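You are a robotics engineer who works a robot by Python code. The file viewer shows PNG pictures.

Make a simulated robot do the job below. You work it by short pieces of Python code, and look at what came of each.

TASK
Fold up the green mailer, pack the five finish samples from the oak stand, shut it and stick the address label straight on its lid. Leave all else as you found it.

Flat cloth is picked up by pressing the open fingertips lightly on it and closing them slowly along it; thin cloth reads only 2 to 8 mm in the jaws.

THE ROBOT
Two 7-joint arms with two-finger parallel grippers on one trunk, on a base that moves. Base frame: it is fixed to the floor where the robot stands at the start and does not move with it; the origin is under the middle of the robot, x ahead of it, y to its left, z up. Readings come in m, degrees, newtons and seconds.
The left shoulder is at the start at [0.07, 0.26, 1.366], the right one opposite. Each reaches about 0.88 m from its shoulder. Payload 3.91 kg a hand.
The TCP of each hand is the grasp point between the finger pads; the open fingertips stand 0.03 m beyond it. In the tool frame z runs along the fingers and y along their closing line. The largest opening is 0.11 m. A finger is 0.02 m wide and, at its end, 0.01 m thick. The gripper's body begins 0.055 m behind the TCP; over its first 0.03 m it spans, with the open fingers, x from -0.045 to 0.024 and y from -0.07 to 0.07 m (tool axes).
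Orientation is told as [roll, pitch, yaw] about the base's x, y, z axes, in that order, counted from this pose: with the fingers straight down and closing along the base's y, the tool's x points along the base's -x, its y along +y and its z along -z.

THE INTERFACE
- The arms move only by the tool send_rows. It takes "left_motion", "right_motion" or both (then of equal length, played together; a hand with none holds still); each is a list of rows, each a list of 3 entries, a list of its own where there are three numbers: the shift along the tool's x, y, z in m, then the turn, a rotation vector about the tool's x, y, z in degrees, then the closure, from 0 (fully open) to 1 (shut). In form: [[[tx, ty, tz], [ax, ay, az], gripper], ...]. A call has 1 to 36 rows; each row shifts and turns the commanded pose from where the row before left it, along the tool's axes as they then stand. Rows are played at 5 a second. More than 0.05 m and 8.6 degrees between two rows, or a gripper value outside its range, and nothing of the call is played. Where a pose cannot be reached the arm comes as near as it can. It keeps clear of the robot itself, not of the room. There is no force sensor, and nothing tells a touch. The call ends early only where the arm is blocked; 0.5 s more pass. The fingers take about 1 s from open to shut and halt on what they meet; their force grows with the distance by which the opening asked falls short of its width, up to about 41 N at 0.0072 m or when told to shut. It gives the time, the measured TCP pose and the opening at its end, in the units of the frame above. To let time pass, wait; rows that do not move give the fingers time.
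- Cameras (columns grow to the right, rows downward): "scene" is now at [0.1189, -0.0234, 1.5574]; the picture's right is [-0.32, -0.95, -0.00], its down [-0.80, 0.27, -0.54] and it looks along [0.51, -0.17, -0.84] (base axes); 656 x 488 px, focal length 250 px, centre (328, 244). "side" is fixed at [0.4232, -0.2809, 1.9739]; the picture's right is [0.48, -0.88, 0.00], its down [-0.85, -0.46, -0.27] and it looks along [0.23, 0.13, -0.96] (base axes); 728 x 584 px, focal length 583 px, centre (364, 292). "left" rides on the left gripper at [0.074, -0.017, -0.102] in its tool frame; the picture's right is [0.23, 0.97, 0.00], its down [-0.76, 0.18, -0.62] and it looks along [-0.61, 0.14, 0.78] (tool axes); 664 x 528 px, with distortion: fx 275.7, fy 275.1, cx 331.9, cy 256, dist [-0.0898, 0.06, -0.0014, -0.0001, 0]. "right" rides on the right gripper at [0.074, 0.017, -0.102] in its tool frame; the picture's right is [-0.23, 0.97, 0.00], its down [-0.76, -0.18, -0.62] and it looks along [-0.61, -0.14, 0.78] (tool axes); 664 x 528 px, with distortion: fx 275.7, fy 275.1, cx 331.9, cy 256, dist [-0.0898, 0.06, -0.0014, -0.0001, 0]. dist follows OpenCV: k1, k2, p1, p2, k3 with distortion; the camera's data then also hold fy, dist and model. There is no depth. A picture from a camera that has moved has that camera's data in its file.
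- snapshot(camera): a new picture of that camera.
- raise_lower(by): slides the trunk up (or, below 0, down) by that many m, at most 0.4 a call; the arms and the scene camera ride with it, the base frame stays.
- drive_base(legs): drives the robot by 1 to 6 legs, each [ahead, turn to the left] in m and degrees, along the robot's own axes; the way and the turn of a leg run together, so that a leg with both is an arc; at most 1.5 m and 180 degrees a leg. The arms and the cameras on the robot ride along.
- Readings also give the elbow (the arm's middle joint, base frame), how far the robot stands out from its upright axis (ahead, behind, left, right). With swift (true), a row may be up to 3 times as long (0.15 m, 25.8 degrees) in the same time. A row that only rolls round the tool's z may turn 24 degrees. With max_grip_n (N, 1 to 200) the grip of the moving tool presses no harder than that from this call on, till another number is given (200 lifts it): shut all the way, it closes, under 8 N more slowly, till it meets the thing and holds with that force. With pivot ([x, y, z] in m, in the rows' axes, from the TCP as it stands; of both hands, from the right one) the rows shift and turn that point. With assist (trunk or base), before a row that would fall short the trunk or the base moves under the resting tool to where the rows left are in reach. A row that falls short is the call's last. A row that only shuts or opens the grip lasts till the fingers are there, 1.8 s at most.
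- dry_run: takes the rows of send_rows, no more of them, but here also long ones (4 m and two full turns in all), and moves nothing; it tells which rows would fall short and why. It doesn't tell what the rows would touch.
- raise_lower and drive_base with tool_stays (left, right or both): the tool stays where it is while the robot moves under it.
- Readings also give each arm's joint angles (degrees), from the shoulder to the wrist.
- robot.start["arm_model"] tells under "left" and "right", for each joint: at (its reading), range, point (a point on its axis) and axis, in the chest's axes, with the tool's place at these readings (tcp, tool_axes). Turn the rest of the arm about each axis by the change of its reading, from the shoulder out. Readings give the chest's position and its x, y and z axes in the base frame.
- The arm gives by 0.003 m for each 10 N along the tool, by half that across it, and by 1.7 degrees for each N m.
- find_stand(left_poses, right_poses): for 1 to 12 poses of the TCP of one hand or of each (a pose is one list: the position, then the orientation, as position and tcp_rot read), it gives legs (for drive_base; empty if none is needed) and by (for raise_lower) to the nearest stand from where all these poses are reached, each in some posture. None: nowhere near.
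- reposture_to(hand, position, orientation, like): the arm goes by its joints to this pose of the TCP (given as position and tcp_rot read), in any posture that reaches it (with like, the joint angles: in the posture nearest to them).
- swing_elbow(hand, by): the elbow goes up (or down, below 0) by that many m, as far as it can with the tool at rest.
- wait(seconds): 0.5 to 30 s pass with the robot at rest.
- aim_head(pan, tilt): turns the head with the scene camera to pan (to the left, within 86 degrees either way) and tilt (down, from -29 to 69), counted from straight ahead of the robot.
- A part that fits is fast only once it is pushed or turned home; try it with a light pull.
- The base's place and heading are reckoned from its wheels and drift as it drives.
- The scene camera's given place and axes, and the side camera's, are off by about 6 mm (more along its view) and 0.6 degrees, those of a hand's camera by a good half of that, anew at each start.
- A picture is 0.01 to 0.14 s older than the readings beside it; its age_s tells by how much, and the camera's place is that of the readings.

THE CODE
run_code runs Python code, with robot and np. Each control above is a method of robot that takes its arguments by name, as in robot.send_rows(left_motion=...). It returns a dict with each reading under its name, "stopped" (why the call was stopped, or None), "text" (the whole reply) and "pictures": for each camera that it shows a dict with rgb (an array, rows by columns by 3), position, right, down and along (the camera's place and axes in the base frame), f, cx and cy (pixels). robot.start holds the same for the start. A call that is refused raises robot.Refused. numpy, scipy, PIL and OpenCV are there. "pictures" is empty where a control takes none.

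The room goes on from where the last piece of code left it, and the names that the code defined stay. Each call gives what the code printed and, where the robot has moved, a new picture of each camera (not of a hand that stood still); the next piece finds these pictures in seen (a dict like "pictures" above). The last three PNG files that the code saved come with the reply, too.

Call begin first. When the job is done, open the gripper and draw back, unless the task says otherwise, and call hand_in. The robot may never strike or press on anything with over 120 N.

Request:
begin()

```text
The code runs in /workdir/runs/start0.
time_s: 0.0
left_position: [0.6298, 0.0633, 1.0113]
left_tcp_rot: [0.0, 0.0, 0.0]
left_gripper_width: 0.1101
left_joint angles: [44.1, -13.3, -16.2, 64.5, 5.9, -110.2, 15.2]
left_elbow: [0.3457, 0.1625, 1.1218]
right_position: [0.2732, -0.5999, 1.0396]
right_tcp_rot: [0.1, 0.0, 0.0]
right_gripper_width: 0.1099
right_joint angles: [47.3, 98.2, -68.1, 114.0, -69.0, -3.0, 106.3]
right_elbow: [0.0615, -0.639, 1.3934]
trunk travel left (down, up): [-0.876, 0.064]
robot x, y, heading: [0.0003, -0.0013, -0.1]
stands out: [0.677, 0.284, 0.328, 0.703]
chest position: [0.0008, -0.0003, 1.3659]
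chest axes: [[1.0, 0.0, -0.0001], [0.0, 1.0, 0.0003], [0.0001, -0.0003, 1.0]]
head pan, tilt: [-18.5, 57.6]
at 0 s; pictures: scene, right, left, side
```

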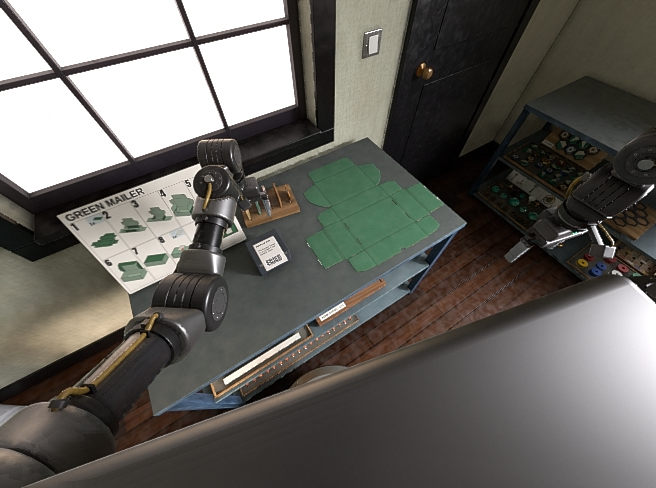

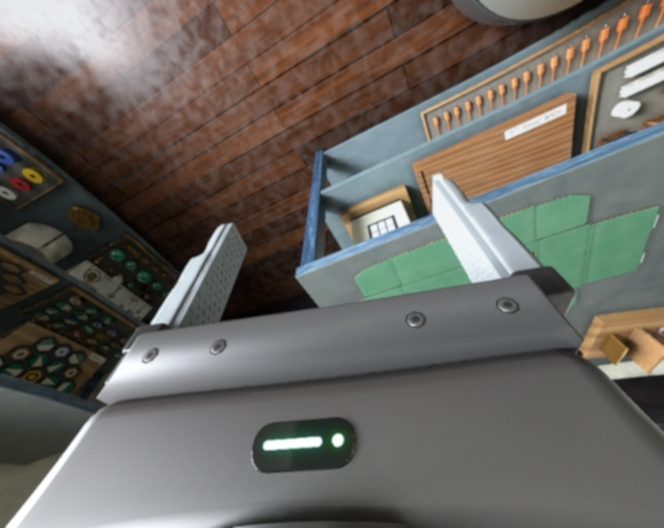

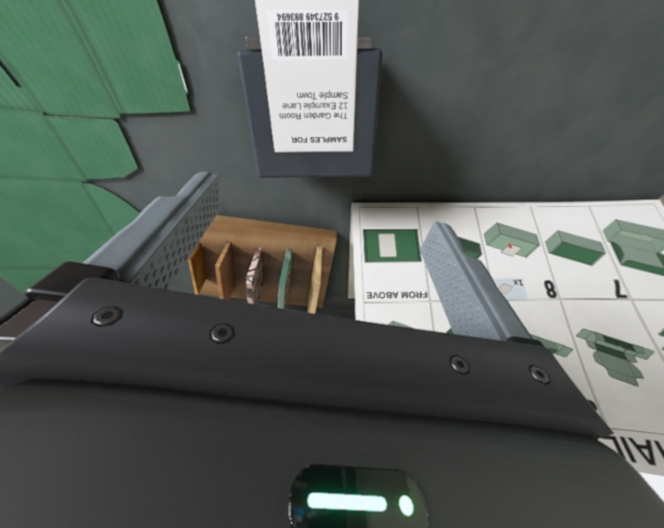

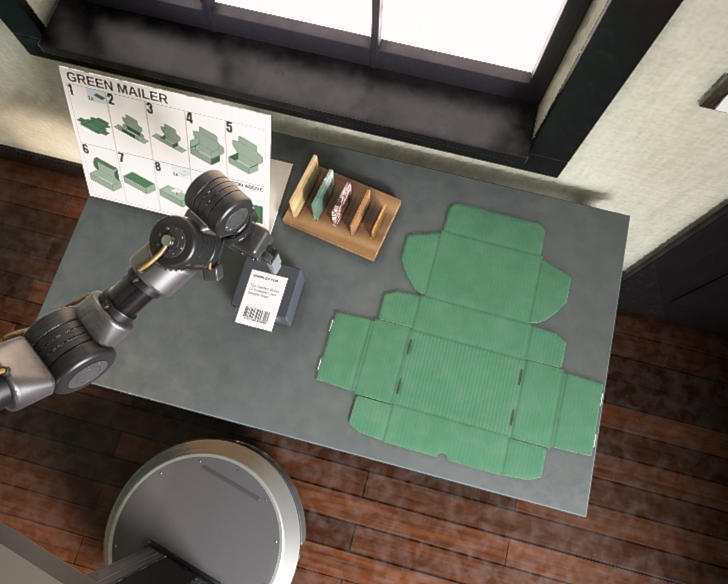

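```python
import numpy as np, cv2
from PIL import Image
print(robot.start.keys())
for k,v in robot.start.items():
    if k not in('pictures','text'): print(k,v)
P=robot.start['pictures']
for k,p in P.items():
    print(k,{a:b for a,b in p.items() if a!='rgb'})
def crop(p,box,s,name):
    im=Image.fromarray(p['rgb'] if isinstance(p,dict) else p).crop(box)
    im=im.resize((int(im.width*s),int(im.height*s)),Image.BICUBIC); im.save(name)
crop(P['side'],(40,50,300,250),5,'a.png')
crop(P['side'],(300,180,630,500),4,'b.png')
```

```text
dict_keys(['stopped', 'text', 'time_s', 'left_position', 'left_tcp_rot', 'left_gripper_width', 'left_joint angles', 'left_elbow', 'right_position', 'right_tcp_rot', 'right_gripper_width', 'right_joint angles', 'right_elbow', 'trunk travel left (down, up)', 'robot x, y, heading', 'stands out', 'chest position', 'chest axes', 'head pan, tilt', 'pictures', 'arm_model'])
stopped None
time_s 0.0
left_position [0.6298, 0.0633, 1.0113]
left_tcp_rot [0.0, 0.0, 0.0]
left_gripper_width 0.1101
left_joint angles [44.1, -13.3, -16.2, 64.5, 5.9, -110.2, 15.2]
left_elbow [0.3457, 0.1625, 1.1218]
right_position [0.2732, -0.5999, 1.0396]
right_tcp_rot [0.1, 0.0, 0.0]
right_gripper_width 0.1099
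right_joint angles [47.3, 98.2, -68.1, 114.0, -69.0, -3.0, 106.3]
right_elbow [0.0615, -0.639, 1.3934]
trunk travel left (down, up) [-0.876, 0.064]
robot x, y, heading [0.0003, -0.0013, -0.1]
stands out [0.677, 0.284, 0.328, 0.703]
chest position [0.0008, -0.0003, 1.3659]
chest axes [[1.0, 0.0, -0.0001], [0.0, 1.0, 0.0003], [0.0001, -0.0003, 1.0]]
head pan, tilt [-18.5, 57.6]
arm_model {'left': {'at': [44.14, -13.3, -16.22, 64.49, 5.91, -110.25, 15.23], 'range': [[-66.0, 170.0], [-23.0, 147.0], [-147.0, 147.0], [2.0, 144.0], [-84.0, 84.0], [-115.0, 115.0], [-172.0, 172.0]], 'point': [[0.0698, 0.1882, 0.0], [0.0698, 0.2605, 0.0], [0.1468, 0.2344, -0.0793], [0.3463, 0.165, -0.242], [0.5593, 0.0823, -0.1912], [0.6295, 0.0632, -0.1643], [0.6295, 0.0632, -0.2193]], 'axis': [[0.0, -1.0, 0.0003], [0.7176, 0.0002, 0.6965], [-0.6778, 0.2303, 0.6983], [-0.3543, -0.9345, -0.0357], [-0.3342, 0.0908, 0.9381], [-0.2625, -0.9649, -0.0001], [-0.0003, 0.0, 1.0]], 'slides': [False, False, False, False, False, False, False], 'tcp': [0.6296, 0.0632, -0.3543], 'tool_axes': [[-1.0, -0.0002, -0.0003], [-0.0002, 1.0, 0.0], [0.0003, 0.0, -1.0]]}, 'right': {'at': [47.28, 98.25, -68.08, 113.97, -68.98, -3.01, 106.28], 'range': [[-66.0, 170.0], [-23.0, 147.0], [-147.0, 147.0], [2.0, 144.0], [-84.0, 84.0], [-115.0, 115.0], [-172.0, 172.0]], 'point': [[0.0698, -0.1874, 0.0001], [0.0698, -0.2598, 0.0002], [0.0579, -0.3721, 0.0112], [0.0587, -0.6384, 0.0263], [0.2741, -0.603, -0.0584], [0.273, -0.5991, -0.1359], [0.273, -0.5991, -0.1909]], 'axis': [[0.0, -1.0, 0.0003], [-0.6783, -0.0002, -0.7347], [-0.1054, -0.9896, 0.0976], [0.3578, 0.0538, 0.9322], [0.2806, -0.9584, -0.0524], [0.9597, 0.2809, 0.0002], [0.0003, -0.0001, -1.0]], 'slides': [False, False, False, False, False, False, False], 'tcp': [0.273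, -0.5992, -0.3259], 'tool_axes': [[-1.0, -0.0006, -0.0003], [-0.0006, 1.0, -0.0001], [0.0003, -0.0001, -1.0]]}}
scene {'position': array([ 0.1189, -0.0234,  1.5574]), 'right': array([-3.177e-01, -9.482e-01, -2.000e-04]), 'down': array([-0.8008,  0.2685, -0.5353]), 'along': array([ 0.5077, -0.1699, -0.8446]), 'f': 250.3, 'cx': 328.0, 'cy': 244.0, 'age_s': 0.096}
right {'position': array([ 0.1994, -0.5811,  1.1413]), 'right': array([0.2273, 0.9738, 0.0011]), 'down': array([ 0.7621, -0.1786,  0.6223]), 'along': array([ 0.6063, -0.1406, -0.7827]), 'f': 275.7, 'cx': 331.9, 'cy': 256.0, 'fy': 275.1, 'dist': array([-0.0898,  0.06  , -0.0014, -0.0001,  0.    ]), 'model': 'radial', 'age_s': 0.097}
left {'position': array([0.5557, 0.0455, 1.1123]), 'right': array([-2.262e-01,  9.741e-01,  4.000e-04]), 'down': array([0.761 , 0.1764, 0.6243]), 'along': array([ 0.6081,  0.1415, -0.7812]), 'f': 275.7, 'cx': 331.9, 'cy': 256.0, 'fy': 275.1, 'dist': array([-0.0898,  0.06  , -0.0014, -0.0001,  0.    ]), 'model': 'radial', 'age_s': 0.089}
side {'position': array([ 0.4232, -0.2809,  1.9739]), 'right': array([ 0.4766, -0.8791,  0.    ]), 'down': array([-0.8473, -0.4594, -0.2664]), 'along': array([ 0.2342,  0.127 , -0.9639]), 'f': 582.7, 'cx': 364.0, 'cy': 292.0, 'age_s': 0.097}
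at 0 s; pictures: a.png, b.png
```

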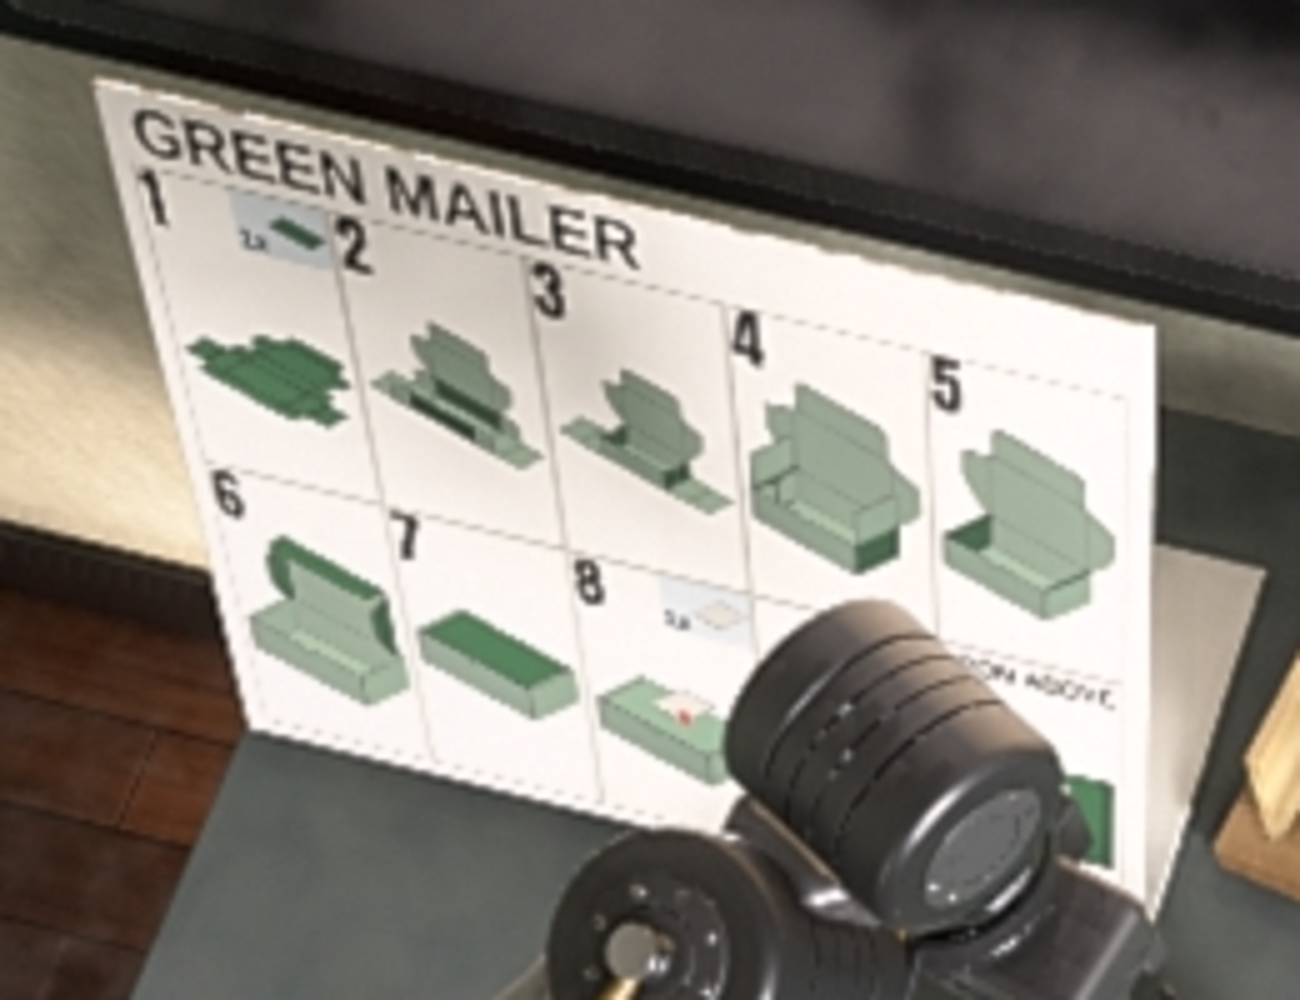

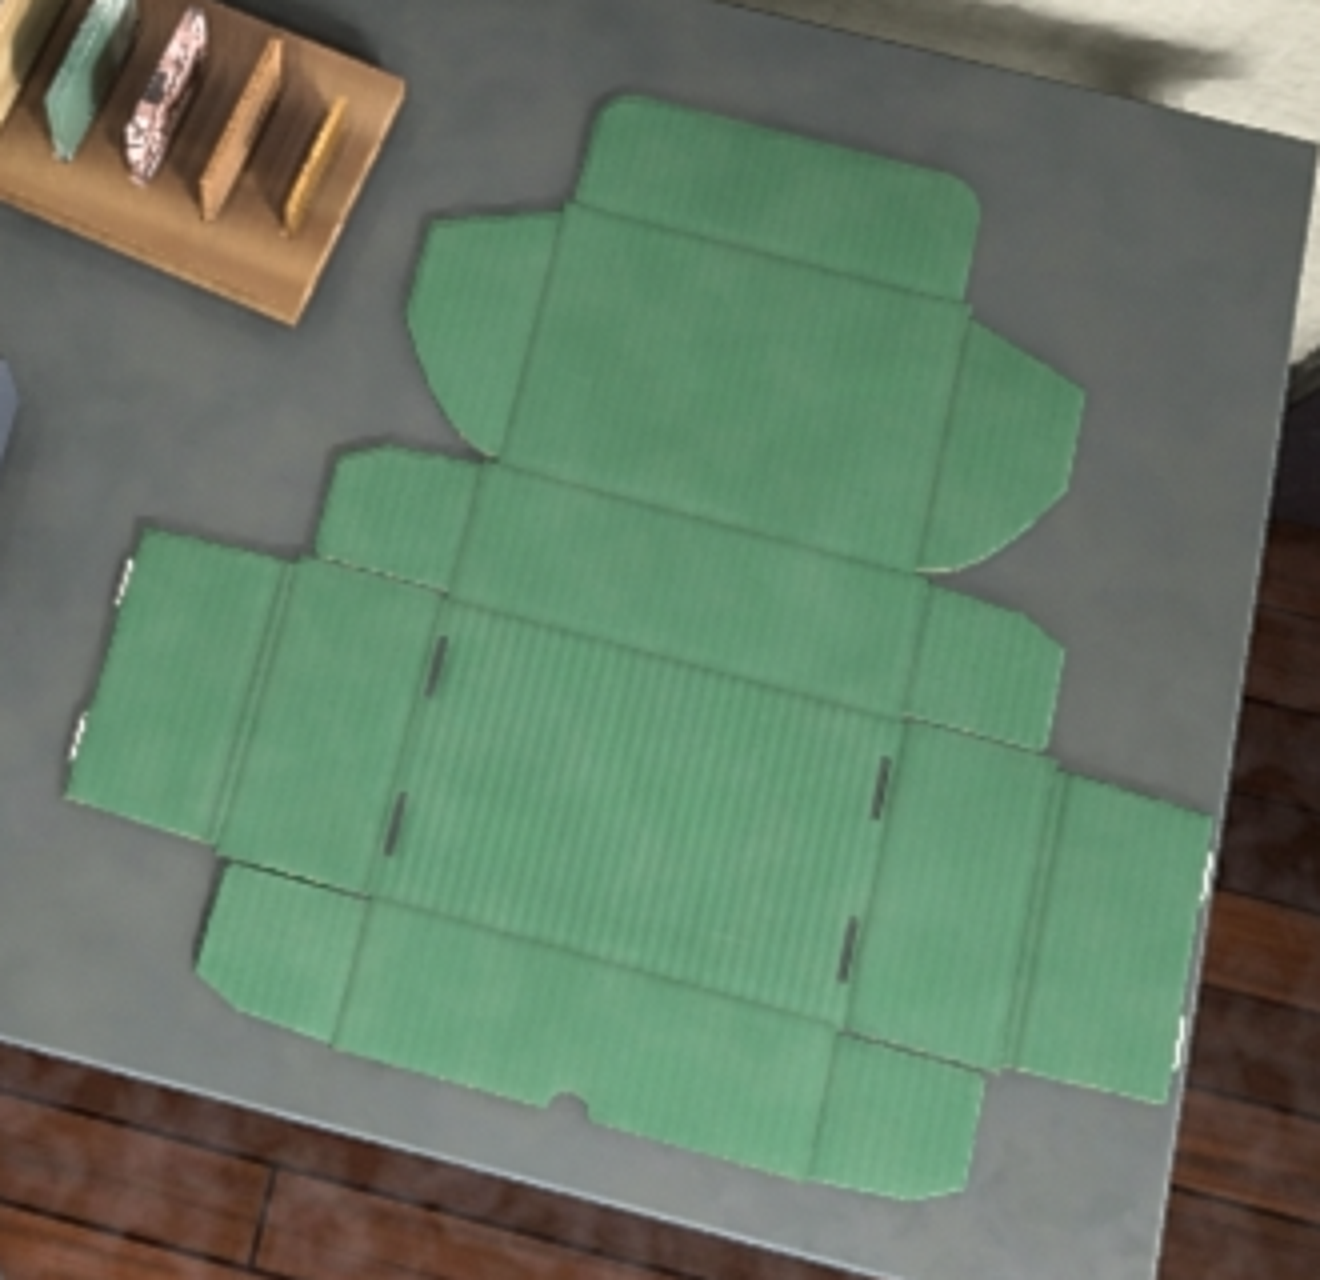

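```python
from scipy.spatial.transform import Rotation as Rot
np.set_printoptions(precision=4,suppress=True,linewidth=160)
def Kd(p):
    K=np.array([[p['f'],0,p['cx']],[0,p.get('fy',p['f']),p['cy']],[0,0,1.]])
    d=np.array(p['dist'],float) if 'dist' in p else np.zeros(5)
    return K,d
def Rc(p):
    M=np.array([p['right'],p['down'],p['along']],float).T
    U,S,Vt=np.linalg.svd(M); return U@Vt
def ray(p,u,v):
    K,d=Kd(p)
    x=cv2.undistortPointsIter(np.array([[[u,v]]],float),K,d,None,None,(3,50,1e-9))[0,0]
    r=Rc(p)@np.array([x[0],x[1],1.]); return np.array(p['position'],float), r/np.linalg.norm(r)
def onz(p,u,v,z):
    o,r=ray(p,u,v); return o+r*(z-o[2])/r[2]
def proj(p,X):
    X=np.atleast_2d(np.array(X,float)); K,d=Kd(p)
    Xc=(X-np.array(p['position']))@Rc(p)
    uv,_=cv2.projectPoints(Xc,np.zeros(3),np.zeros(3),K,d); return uv[:,0]
def tri(*obs):
    A=np.zeros((3,3));b=np.zeros(3);rs=[]
    for p,u,v in obs:
        o,r=ray(p,u,v);M=np.eye(3)-np.outer(r,r);A+=M;b+=M@o;rs.append((o,M))
    X=np.linalg.solve(A,b); return X,[round(float(np.linalg.norm(M@(X-o))),4) for o,M in rs]
print(tri((P['side'],629,216),(P['scene'],368,138)))
print(tri((P['side'],587,516),(P['scene'],466,223),(P['right'],297,273)))
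print(tri((P['side'],316,379),(P['scene'],325,269)))
print(tri((P['side'],336,311),(P['scene'],306,241),(P['left'],190,112)))
print(tri((P['side'],235,322),(P['scene'],267,271)))
print(tri((P['side'],374,261),(P['scene'],299,211)))
crop(P['scene'],(200,120,480,320),5,'a.png')
crop(P['left'],(150,0,664,440),2.5,'b.png')
```

```text
(array([ 1.1404, -0.5667,  0.7724]), [0.0135, 0.0135])
(array([ 0.5193, -0.7236,  0.764 ]), [0.0083, 0.0091, 0.0034])
(array([ 0.5003, -0.1316,  0.7744]), [0.0083, 0.0083])
(array([ 0.6491, -0.0999,  0.7604]), [0.0117, 0.0137, 0.0067])
(array([0.5181, 0.0555, 0.8435]), [0.0084, 0.0084])
(array([ 0.7837, -0.1145,  0.7712]), [0.007, 0.007])
at 0 s; pictures: a.png, b.png
```

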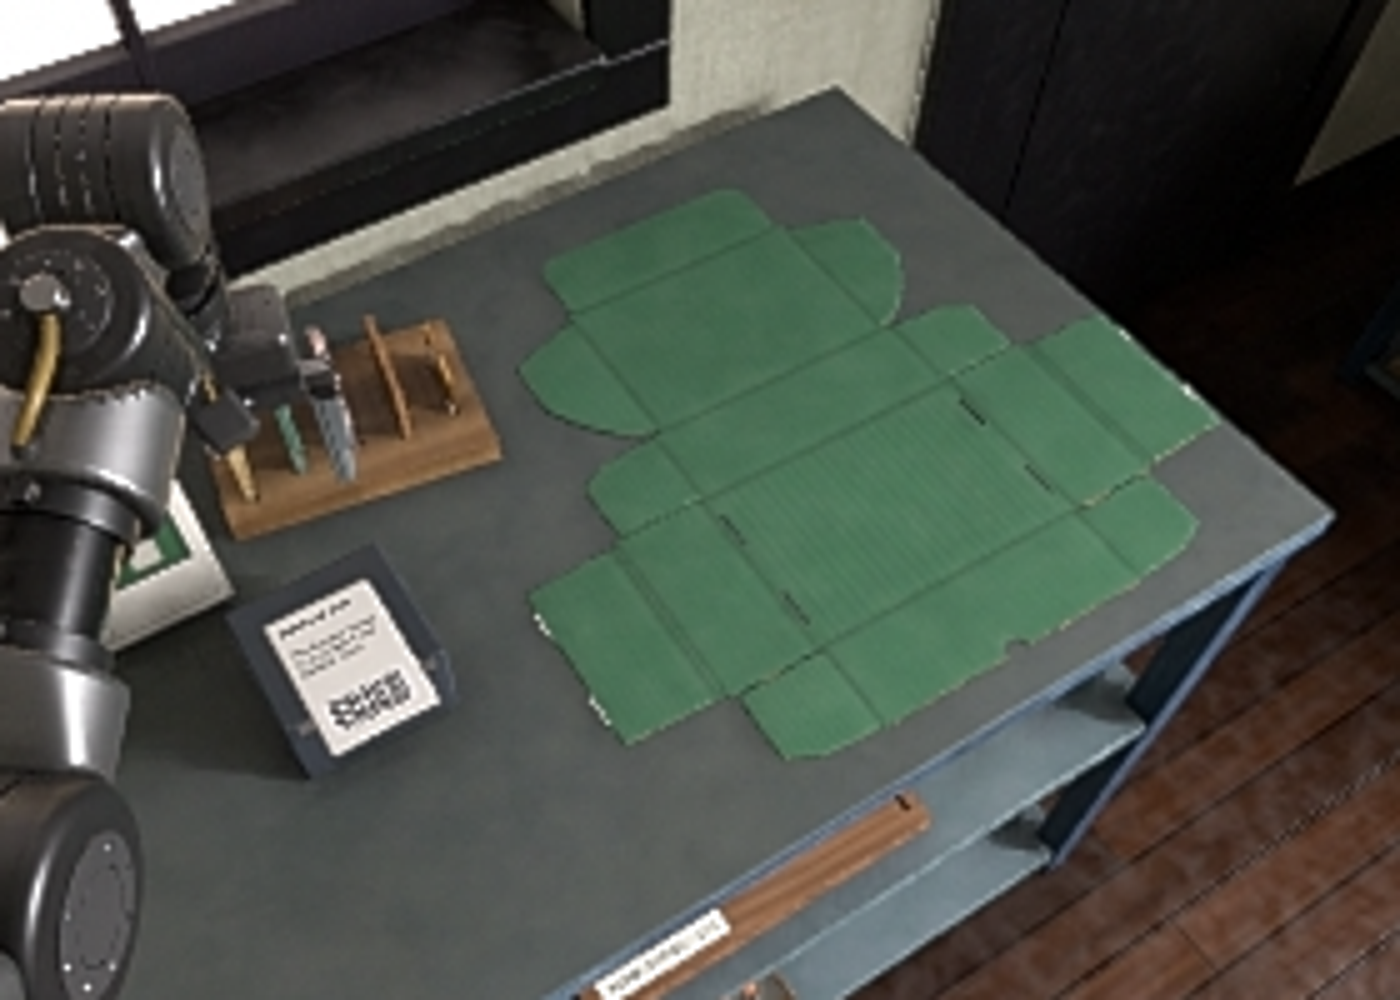

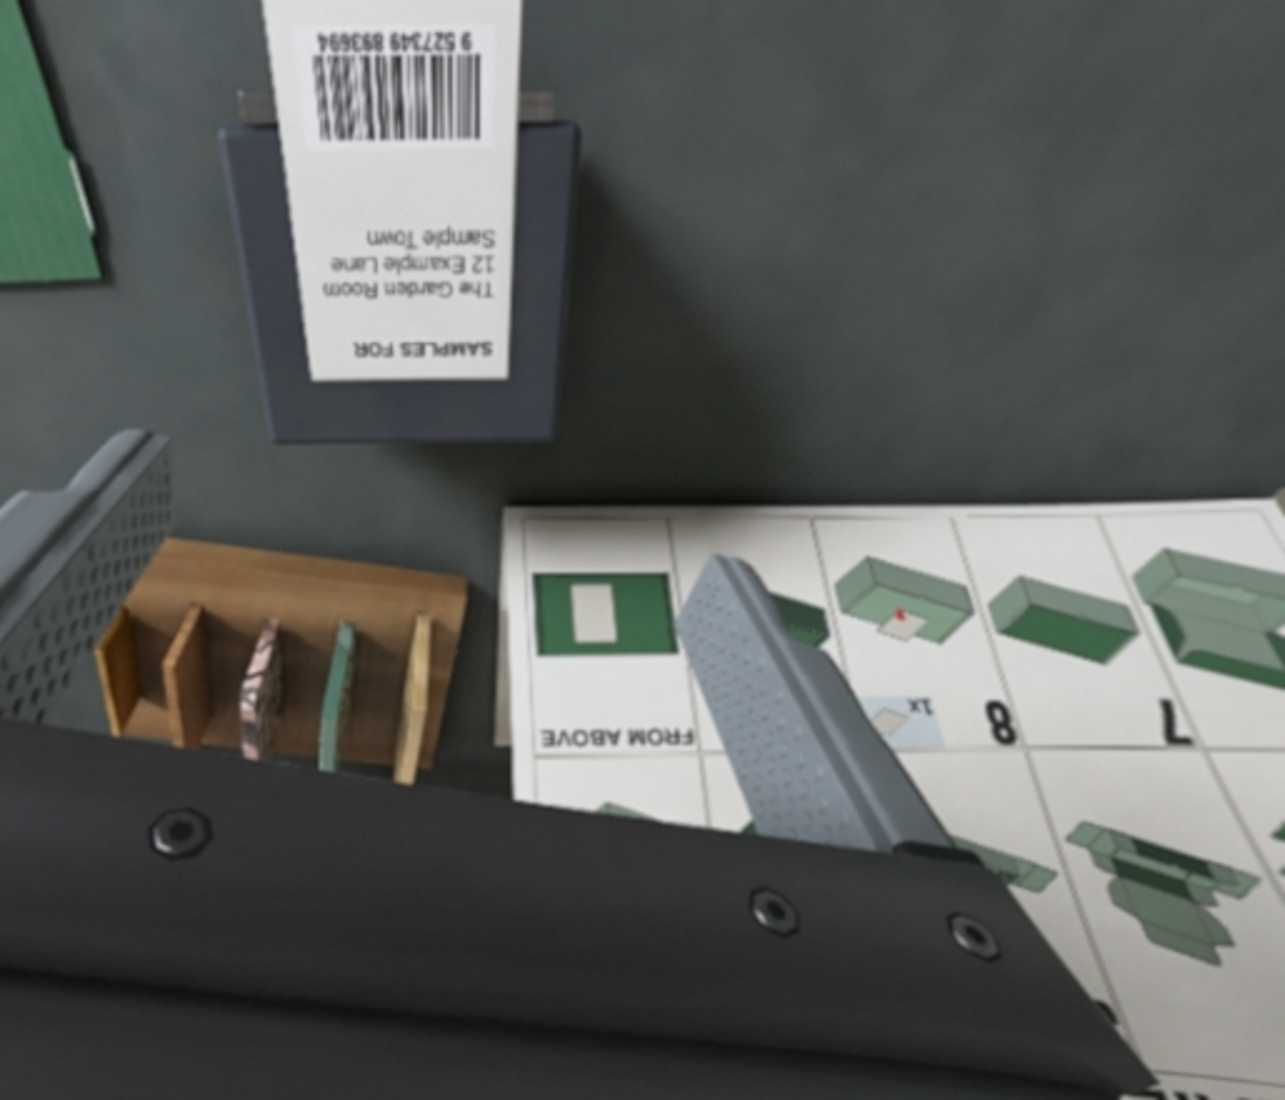

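```python
R0=np.diag([-1.,1,-1])
def rpy2R(r): return Rot.from_euler('xyz',r,degrees=True).as_matrix()@R0
def R2rpy(R): return Rot.from_matrix(R@R0.T).as_euler('xyz',degrees=True)
S=P['side']; zt=0.765
for n,(u,v) in dict(tFR=(587,516),tBR=(629,216),tFL=(95,388),tBL=(90,198),sheetL=(90,197),sheetR=(270,232)).items(): print(n,onz(S,u,v,zt))
def b2s(x,y): return 300+x/4-0.5,180+y/4-0.5
pts=dict(baseFL=(372,897),baseFR=(838,1030),baseBR=(905,716),baseBL=(447,597),fwL=(335,1046),fwR=(808,1178),bwL=(487,460),bwR=(928,576),lidL=(567,203),lidR=(970,305),
 sLo1=(218,853),sLo2=(300,560),sLe1=(66,797),sLe2=(146,527),sRo1=(1000,1072),sRo2=(1056,762),sRe1=(1166,1103),sRe2=(1213,820),tuck=(800,135))
W={n:onz(S,*b2s(*v),zt) for n,v in pts.items()}
for n,v in W.items(): print(n,v)
c=(W['baseFL']+W['baseFR']+W['baseBR']+W['baseBL'])/4
e=(W['baseFL']-W['baseFR']+W['baseBL']-W['baseBR']); e/=np.linalg.norm(e); f=np.array([e[1],-e[0],0]); print(c,e,np.degrees(np.arctan2(f[1],f[0])))
for n,v in W.items(): print(n,round((v-c)@f,4),round((v-c)@e,4))
```

```text
tFR [ 0.5262 -0.7186  0.765 ]
tBR [ 1.1537 -0.5579  0.765 ]
tFL [0.2727 0.2675 0.765 ]
tBL [0.6159 0.5258 0.765 ]
sheetL [0.6179 0.5272 0.765 ]
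sheetR [0.7389 0.1272 0.765 ]
baseFL [ 0.5364 -0.2858  0.765 ]
baseFR [ 0.5898 -0.5228  0.765 ]
baseBR [ 0.7512 -0.487   0.765 ]
baseBL [ 0.6937 -0.248   0.765 ]
fwL [ 0.4622 -0.3038  0.765 ]
fwR [ 0.5179 -0.5395  0.765 ]
bwL [ 0.7707 -0.2325  0.765 ]
bwR [ 0.8253 -0.4669  0.765 ]
lidL [ 0.9235 -0.2045  0.765 ]
lidR [ 0.9752 -0.4251  0.765 ]
sLo1 [ 0.5184 -0.2059  0.765 ]
sLo2 [ 0.6743 -0.1701  0.765 ]
sLe1 [ 0.5061 -0.1231  0.765 ]
sLe2 [ 0.651  -0.0894  0.765 ]
sRo1 [ 0.6099 -0.6027  0.765 ]
sRo2 [ 0.7666 -0.5657  0.765 ]
sRe1 [ 0.6356 -0.6816  0.765 ]
sRe2 [ 0.7776 -0.6487  0.765 ]
tuck [ 1.0219 -0.3009  0.765 ]
[ 0.6428 -0.3859  0.765 ] [-0.2271  0.9739  0.    ] 13.126688983980186
baseFL -0.0809 0.1216
baseFR -0.0827 -0.1213
baseBR 0.0827 -0.1231
baseBL 0.0809 0.1227
fwL -0.1572 0.121
fwR -0.1565 -0.1212
bwL 0.1594 0.1203
bwR 0.1594 -0.1204
lidL 0.3146 0.1129
lidR 0.3148 -0.1137
sLo1 -0.0803 0.2035
sLo2 0.0797 0.2029
sLe1 -0.0734 0.287
sLe2 0.0754 0.2868
sRo1 -0.0813 -0.2037
sRo2 0.0798 -0.2033
sRe1 -0.0741 -0.2864
sRe2 0.0716 -0.2866
tuck 0.3886 -0.0034
at 0 s; pictures: none, as the robot has not moved
```

```python
import pickle,time
last=robot.start
cmd={h:[np.array(last[h+'_position'],float),rpy2R(last[h+'_tcp_rot']),0.0] for h in('left','right')}
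def meas(h,r=None):
    r=r or last; return np.array(r[h+'_position'],float),rpy2R(r[h+'_tcp_rot'])
def sync(h):
    p,R=meas(h); cmd[h][0]=p; cmd[h][1]=R
def g_of(w): return float(np.clip(1-w/0.11,0,1))
def interp(a,b,t):
    dr=Rot.from_matrix(a[1].T@b[1]).as_rotvec()
    return [a[0]+(b[0]-a[0])*t, a[1]@Rot.from_rotvec(dr*t).as_matrix(), a[2]+(b[2]-a[2])*t]
def nsteps(a,b,v,w):
    d=np.linalg.norm(b[0]-a[0]); an=np.degrees(Rot.from_matrix(a[1].T@b[1]).magnitude())
    return max(1,int(np.ceil(max(d/v,an/w)-1e-6)))
def fill(wp,prev):
    wp=list(wp)+[None]*(3-len(wp))
    return [np.array(wp[0],float) if wp[0] is not None else prev[0].copy(), wp[1] if wp[1] is not None else prev[1].copy(), wp[2] if wp[2] is not None else prev[2]]
def torows(start,poses):
    rows=[];a=start
    for b in poses:
        rows.append([[float(x) for x in a[1].T@(b[0]-a[0])],[float(x) for x in np.degrees(Rot.from_matrix(a[1].T@b[1]).as_rotvec())],float(np.clip(b[2],0,1))]);a=b
    return rows
def plan(paths,v,w):
    hs=list(paths); n=len(paths[hs[0]]); out={h:[] for h in hs}; cur={h:cmd[h] for h in hs}
    for i in range(n):
        tg={h:fill(paths[h][i],cur[h]) for h in hs}
        k=max(nsteps(cur[h],tg[h],v,w) for h in hs)
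        for h in hs:
            out[h]+=[interp(cur[h],tg[h],(j+1)/k) for j in range(k)]; cur[h]=tg[h]
    return out
def status(hs=('left','right')):
    for h in hs:
        p,R=meas(h); print(h,'p',p,'rpy',np.round(R2rpy(R),1),'w',last[h+'_gripper_width'],'err mm',np.round((p-cmd[h][0])*1000,1),'deg',round(np.degrees(Rot.from_matrix(R.T@cmd[h][1]).magnitude()),1),'q',last[h+'_joint angles'])
def go(left=None,right=None,v=0.04,w=8,quiet=False,**kw):
    global last
    paths={h:p for h,p in(('left',left),('right',right)) if p is not None}
    out=plan(paths,v,w); n=len(next(iter(out.values())))
    for i in range(0,n,36):
        args={h+'_motion':torows(cmd[h],out[h][i:i+36]) for h in out}
        last=robot.send_rows(**args,**kw)
        for h in out: cmd[h]=list(out[h][i:i+36][-1])
        if last['stopped']:
            print('STOPPED',last['stopped']); status(list(out))
            for h in out: sync(h)
            raise RuntimeError('stopped')
    if not quiet: status(list(out))
    return last
def dry(left=None,right=None,v=0.3,w=30):
    paths={h:p for h,p in(('left',left),('right',right)) if p is not None}
    out=plan(paths,v,w)
    r=robot.dry_run(**{h+'_motion':torows(cmd[h],out[h][:36]) for h in out}); print(r['text']); return r
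def snap(c):
    r=robot.snapshot(camera=c); return r['pictures'][c]
def RZ(a): return Rot.from_euler('z',a,degrees=True).as_matrix()
def RY(a): return Rot.from_euler('y',a,degrees=True).as_matrix()
def RX(a): return Rot.from_euler('x',a,degrees=True).as_matrix()
dry(left=[([0.55,0.26,1.0],RZ(14)@RY(-10)@R0)])
r=go(left=[([0.52,0.26,1.02],RZ(14)@RY(-10)@R0)])
print(r['text'])
```

```text
left hand would fall short: row 1 (row 1: the arm would meet the robot's body; short by 0.132 m and 10.0 degrees; another posture of the arm reaches the last pose; with assist the robot looks for a place from which the rows are in reach)
STOPPED stopped in row 2 (left hand): the arm was blocked (arm near the robot's body); the commanded pose is now the measured one
left p [0.6308 0.0616 1.0105] rpy [0.1 0.  0. ] w 0.1101 err mm [ 110.8 -198.4   -9.5] deg 17.2 q [44.2, -13.3, -16.2, 64.4, 5.9, -110.2, 15.2]
Traceback (most recent call last):
  File "code4", line 59, in <module>
    r=go(left=[([0.52,0.26,1.02],RZ(14)@RY(-10)@R0)])
  File "code4", line 46, in go
    raise RuntimeError('stopped')
RuntimeError: stopped
at 1 s; pictures: scene, side
```

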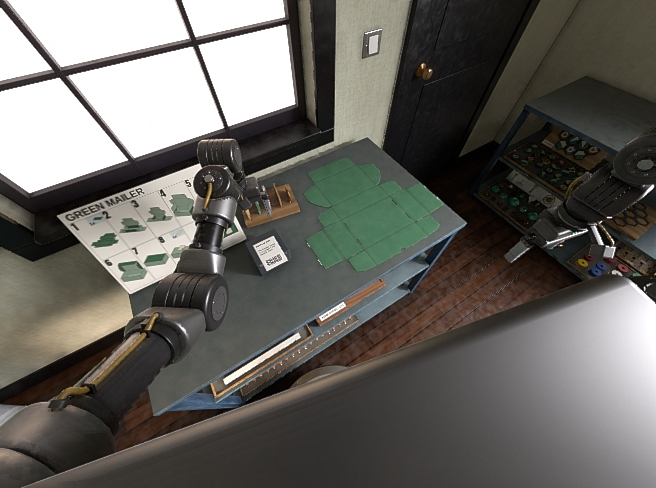

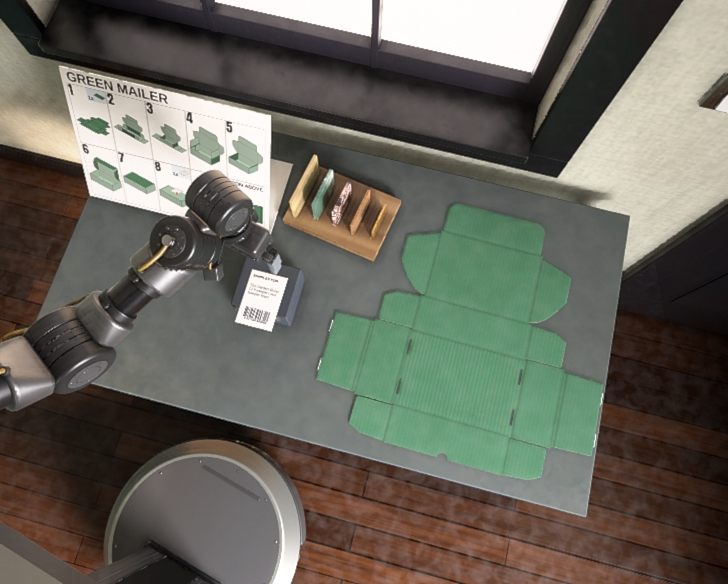

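```python
from scipy.optimize import least_squares
AM=robot.start['arm_model']
def fk(h,q,full=False):
    m=AM[h]; R=np.eye(3); t=np.zeros(3); pts=[]
    for i in range(7):
        a=np.array(m['axis'][i]);a=a/np.linalg.norm(a); p=np.array(m['point'][i])
        pts.append(R@p+t)
        Ri=Rot.from_rotvec(a*np.radians(q[i]-m['at'][i])).as_matrix()
        t=R@(p-Ri@p)+t; R=R@Ri
    p=R@np.array(m['tcp'])+t; Rt=R@np.array(m['tool_axes']).T
    return (p,Rt,pts) if full else (p,Rt)
def chest(r=None):
    r=r or last; return np.array(r['chest position']),np.array(r['chest axes']).T
def ik(h,p,R,q0,ch=None,wq=0.002,margin=5):
    cp,cR=ch or chest(); pl=cR.T@(np.array(p)-cp); Rl=cR.T@R
    rg=np.array(AM[h]['range']); lo=rg[:,0]+margin; hi=rg[:,1]-margin; q0=np.clip(q0,lo+.1,hi-.1)
    def res(q):
        a,B=fk(h,q); return np.r_[(a-pl)*100,Rot.from_matrix(B.T@Rl).as_rotvec()*20,(q-q0)*wq]
    s=least_squares(res,q0,bounds=(lo,hi),max_nfev=60); return s.x,float(np.linalg.norm(s.fun[:6]))
def iks(h,p,R,n=20,ch=None,seed=0):
    rng=np.random.default_rng(seed); rg=np.array(AM[h]['range']); out=[]
    for i in range(n):
        q,e=ik(h,p,R,rng.uniform(rg[:,0],rg[:,1])*0.7+0.3*rg.mean(1),ch)
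        if e<0.1: out.append(q)
    return out
print(fk('left',last['left_joint angles']),fk('right',last['right_joint angles']))
t=time.time()
for q in iks('left',[0.50,0.26,1.02],RZ(14)@RY(-10)@R0): print(np.round(q),fk('left',q,True)[2][3])
print(time.time()-t)
```

```text
(array([ 0.63  ,  0.0633, -0.3542]), array([[-1.    ,  0.0002,  0.0007],
       [ 0.0002,  1.    ,  0.0001],
       [-0.0007,  0.0001, -1.    ]])) (array([ 0.2736, -0.5991, -0.3261]), array([[-1.    , -0.0014,  0.0017],
       [-0.0014,  1.    ,  0.0006],
       [-0.0017,  0.0006, -1.    ]]))
2.101538896560669
at 1 s; pictures: none, as the robot has not moved
```

```python
def ik(h,p,R,q0,ch=None,wq=0.0005,margin=5):
    cp,cR=ch or chest(); pl=cR.T@(np.array(p)-cp); Rl=cR.T@R
    rg=np.array(AM[h]['range']); lo=rg[:,0]+margin; hi=rg[:,1]-margin; q0=np.clip(q0,lo+.1,hi-.1)
    def res(q):
        a,B=fk(h,q); return np.r_[(a-pl)*100,Rot.from_matrix(B.T@Rl).as_rotvec()*20,(q-q0)*wq]
    s=least_squares(res,q0,bounds=(lo,hi),max_nfev=100); return s.x,float(np.linalg.norm(s.fun[:6]))
rng=np.random.default_rng(0); rg=np.array(AM['left']['range'])
for i in range(14):
    q,e=ik('left',[0.50,0.26,1.02],RZ(14)@RY(-10)@R0,rng.uniform(rg[:,0],rg[:,1])); print(np.round(q),round(e,3),fk('left',q,True)[2][3])
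print(fk('left',[0,0,0,0,0,0,0],True)); print(fk('left',[0,0,0,90,0,0,0],True))
```

```text
[  70.   14. -142.    7.   79.  110. -101.] 17.083 [ 0.4092  0.3349 -0.1529]
[165. 142. 142. 139.  42. -66.  23.] 18.916 [ 0.0132  0.4783 -0.3058]
[ 108.  -18.  142.  111.   47.   -8. -163.] 3.851 [0.425  0.1618 0.0907]
[-61. 142.  27. 121. -27.  -9. 167.] 7.403 [0.3516 0.4824 0.1244]
[ 69. -14. 142.   7. -79. 110. 131.] 16.339 [ 0.4089  0.185  -0.1531]
[ -61.  142.   36.  127.  -41.  -13. -167.] 9.219 [0.3526 0.4792 0.1278]
[ 109.   22. -142.  115.  -47.  -13. -167.] 1.925 [0.4176 0.3827 0.0907]
[ 109.   22. -142.  115.  -47.  -13. -167.] 1.925 [0.4176 0.3827 0.0907]
[  67.    5.   15.    7.  -79. -108.   88.] 15.13 [ 0.4279  0.2993 -0.1201]
[  66.   -7.  -22.    7.   79. -108.  -55.] 15.132 [ 0.424   0.2048 -0.1247]
[ 80.  40. -93. 108. -79. -18. 167.] 1.815 [ 0.3738  0.4814 -0.0542]
[107. -13. 142. 125.  56. -28. 167.] 8.255 [0.433  0.1924 0.087 ]
[-61. 142.  27. 121. -27.  -9. 167.] 7.403 [0.3516 0.4824 0.1244]
[107. -13. 142. 125.  56. -28. 167.] 8.255 [0.433  0.1924 0.087 ]
(array([ 0.07  ,  0.2603, -0.878 ]), array([[-1.    , -0.    ,  0.0001],
       [-0.    ,  1.    , -0.0004],
       [-0.0001, -0.0004, -1.    ]]), [array([0.0698, 0.1882, 0.    ]), array([ 0.0698,  0.2605, -0.    ]), array([ 0.0698,  0.2605, -0.1136]), array([ 0.1009,  0.2605, -0.3784]), array([ 0.0699,  0.2604, -0.6104]), array([ 0.0699,  0.2603, -0.688 ]), array([ 0.0699,  0.2603, -0.743 ])])
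(array([ 0.6005,  0.2604, -0.4093]), array([[ 0.0001,  0.    ,  1.    ],
       [-0.0003,  1.    , -0.    ],
       [-1.    , -0.0003,  0.0001]]), [array([0.0698, 0.1882, 0.    ]), array([ 0.0698,  0.2605, -0.    ]), array([ 0.0698,  0.2605, -0.1136]), array([ 0.1009,  0.2605, -0.3784]), array([ 0.3329,  0.2604, -0.4094]), array([ 0.4105,  0.2604, -0.4094]), array([ 0.4655,  0.2604, -0.4094])])
at 1 s; pictures: none, as the robot has not moved
```

```python
def fkj(h,q):
    m=AM[h]; R=np.eye(3); t=np.zeros(3); pts=[];axs=[]
    for i in range(7):
        a=AX[h][i]; p=PT[h][i]
        pts.append(R@p+t); axs.append(R@a)
        th=np.radians(q[i]-m['at'][i]); K=SK[h][i]
        Ri=np.eye(3)+np.sin(th)*K+(1-np.cos(th))*(K@K)
        t=R@(p-Ri@p)+t; R=R@Ri
    p=R@np.array(m['tcp'])+t; Rt=R@np.array(m['tool_axes']).T
    pts=np.array(pts);axs=np.array(axs)
    J=np.vstack([np.cross(axs,p-pts).T,axs.T*0.2]); return p,Rt,pts,J
AX={h:[np.array(a)/np.linalg.norm(a) for a in AM[h]['axis']] for h in AM}; PT={h:[np.array(a) for a in AM[h]['point']] for h in AM}
SK={h:[np.array([[0,-a[2],a[1]],[a[2],0,-a[0]],[-a[1],a[0],0]]) for a in AX[h]] for h in AM}
def ik(h,p,R,q0,ch=None,margin=4,it=60,center=0.0):
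    cp,cR=ch or chest(); pl=cR.T@(np.array(p)-cp); Rl=cR.T@R
    rg=np.array(AM[h]['range']); lo=rg[:,0]+margin; hi=rg[:,1]-margin; q=np.clip(np.array(q0,float),lo,hi); mid=rg.mean(1); half=(hi-lo)/2
    for k in range(it):
        a,B,pts,J=fkj(h,q); e=np.r_[pl-a,0.2*cv2.Rodrigues(Rl@B.T)[0][:,0]]
        n=np.linalg.norm(e)
        if n<2e-4 and (center==0 or k>it-10): break
        if n>0.1: e=e*0.1/n
        act=np.ones(7)
        for _ in range(3):
            Ja=J*act; Jp=Ja.T@np.linalg.inv(Ja@Ja.T+1e-4*np.eye(6)); dq=np.degrees(Jp@e)
            if center and k<it-10: dq=dq+act*((np.eye(7)-Jp@Ja)@(-center*((q-mid)/half)**5))
            bad=((q+dq<lo)&(q<=lo+1e-6))|((q+dq>hi)&(q>=hi-1e-6))
            if not (bad&(act>0)).any(): break
            act[bad]=0
        q=np.clip(q+dq,lo,hi)
    return q,n
def iks(h,p,R,n=20,ch=None,seed=0,center=10):
    rng=np.random.default_rng(seed); rg=np.array(AM[h]['range']); out=[]
    for i in range(n):
        q,e=ik(h,p,R,rng.uniform(rg[:,0],rg[:,1])*0.7+0.3*rg.mean(1),ch,center=center)
        if e<2e-3 and not any(np.abs(q-o).max()<10 for o in out): out.append(q)
    return out
pt=[0.56,0.30,1.02];Rt=RZ(14)@RY(-42)@R0
for q in iks('left',pt,Rt): print(np.round(q),fk('left',q,True)[2][3])
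dry(left=[([0.67,0.12,1.03],RY(-15)@R0),(pt,Rt)],v=0.05,w=8)
```

```text
[ 69.  43. -88. 113. -75. -60. 166.] [ 0.3483  0.4972 -0.1028]
[ 14.  21. -22. 116.  19. -88.  20.] [ 0.185   0.3851 -0.3396]
[ 18.  24. -32. 115.  44. -88.   5.] [ 0.202   0.398  -0.3283]
every row is in reach
at 1 s; pictures: scene, side
```

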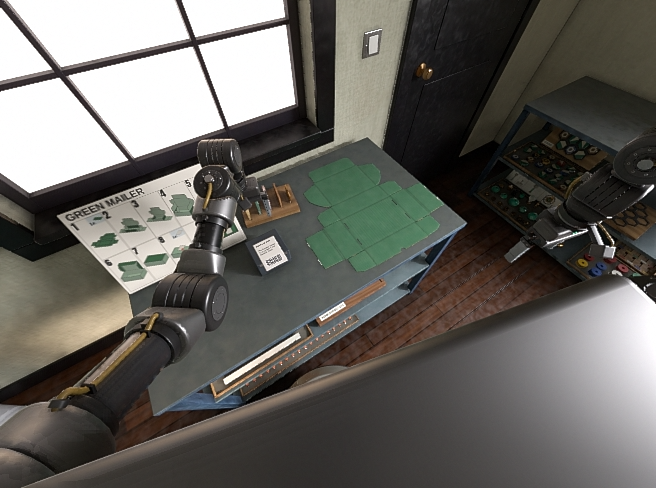

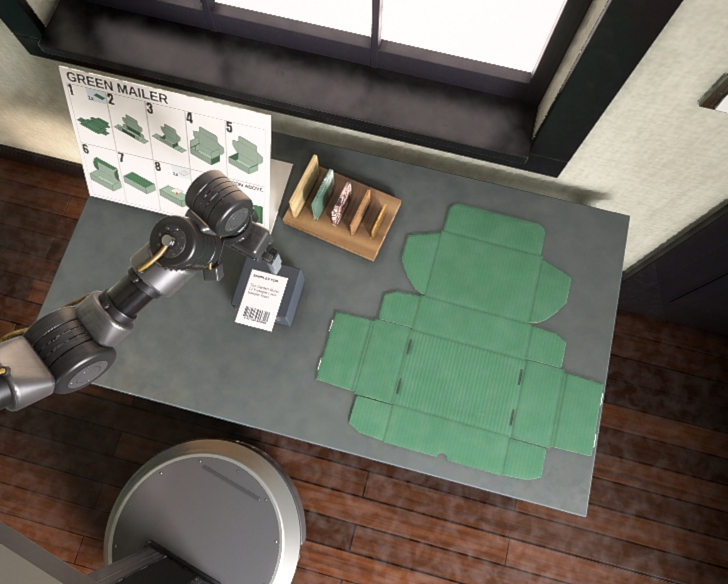

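```python
print(tri((P['side'],59,66),(P['scene'],56,216)))
r=go(left=[([0.67,0.12,1.03],RY(-15)@R0),(pt,Rt)])
print(r['text'])
p=snap('left'); Image.fromarray(p['rgb'][::-1,::-1]).resize((1328,1056),Image.BICUBIC).save('a.png')
```

```text
(array([0.7703, 0.5577, 1.0192]), [0.0079, 0.0079])
left p [0.5579 0.3008 1.0202] rpy [ -0.3 -42.1  14.4] w 0.1101 err mm [-2.1  0.8  0.2] deg 0.3 q [12.9, 19.9, -18.0, 116.9, 10.1, -87.5, 25.8]
time_s: 3.2
left_position: [0.5579, 0.3008, 1.0202]
left_tcp_rot: [-0.3, -42.1, 14.4]
left_gripper_width: 0.1101
left_joint angles: [12.9, 19.9, -18.0, 116.9, 10.1, -87.5, 25.8]
left_elbow: [0.1787, 0.3773, 1.0237]
right_position: [0.2732, -0.5982, 1.0384]
right_tcp_rot: [0.1, 0.0, 0.0]
right_gripper_width: 0.1099
right_joint angles: [47.3, 98.2, -68.1, 114.0, -69.0, -3.0, 106.3]
right_elbow: [0.0579, -0.6379, 1.3906]
left joints allow a turn about the tool's z of: [250.0, -190.0]
trunk travel left (down, up): [-0.876, 0.064]
robot x, y, heading: [0.0003, -0.0013, -0.1]
stands out: [0.599, 0.284, 0.451, 0.703]
chest position: [0.0002, -0.0004, 1.3662]
chest axes: [[1.0, 0.0, 0.0001], [0.0, 1.0, -0.0001], [-0.0001, 0.0001, 1.0]]
head pan, tilt: [-18.5, 57.6]
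at 3 s; pictures: scene, left, side, a.png
```

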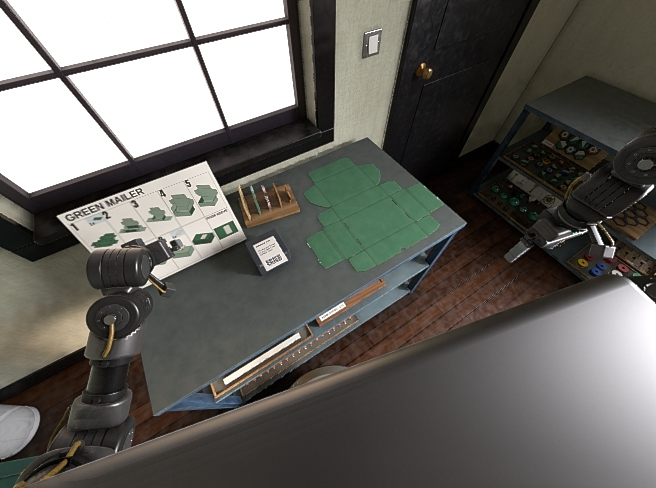

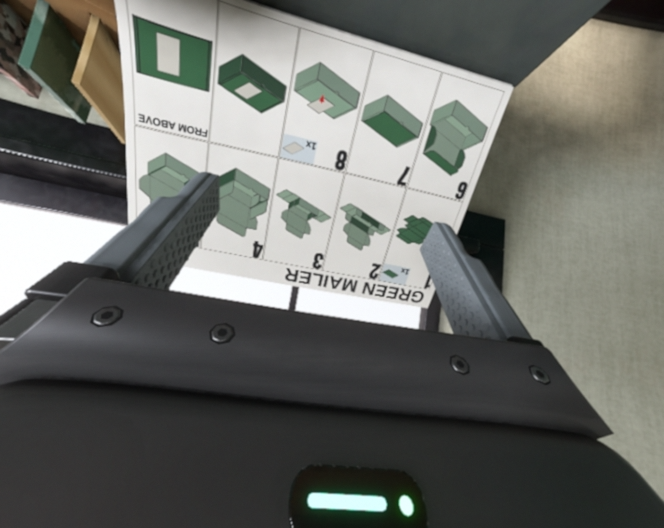

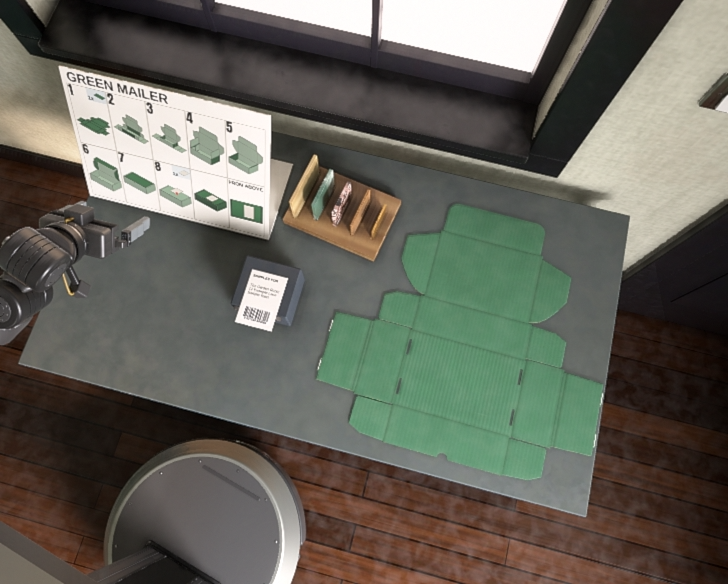

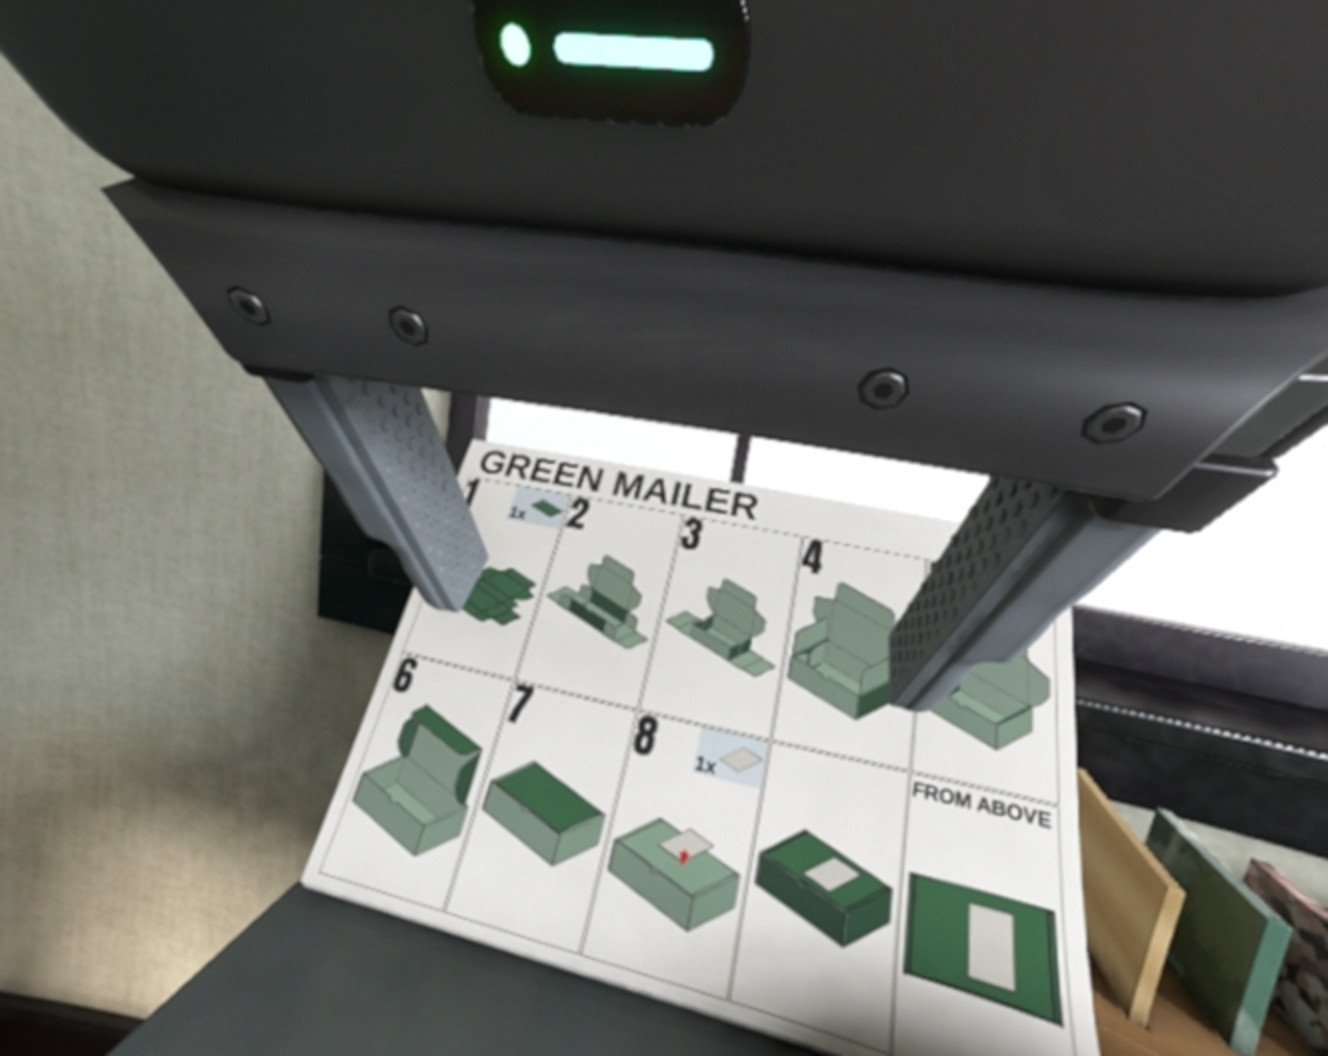

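```python
A0=np.array([0.618,0.527,0.765]);A1=np.array([0.739,0.127,0.765]);A2=np.array([0.77,0.558,1.02])
su=(A1-A0);sv=A2-A0; sv=sv-su*(sv@su)/(su@su); sn=np.cross(su,sv);sn/=np.linalg.norm(sn); sn*=np.sign(sn[2]); print(sn)
Rs=RZ(17)@RY(-52)@R0
ims=[]
for a,b in[(0.33,0.64),(0.72,0.64),(0.72,0.25),(0.3,0.25)]:
    tgt=A0+su*a+sv*b
    ptc=tgt+sn*0.10+np.array([0,0,0.045])
    go(left=[(ptc,Rs)],quiet=True)
    p=snap('left'); ims.append(p)
    
for i,p in enumerate(ims[:2]): Image.fromarray(p['rgb'][::-1,::-1][200:,80:600]).resize((1560,984),Image.BICUBIC).save('ab'[i]+'.png')
Image.fromarray(np.vstack([p['rgb'][::-1,::-1][200:,80:600] for p in ims[2:]])).resize((1300,1640),Image.BICUBIC).save('c.png')
```

```text
[-0.8187 -0.2477  0.5181]
at 9 s; pictures: scene, left, side, a.png, b.png, c.png
```

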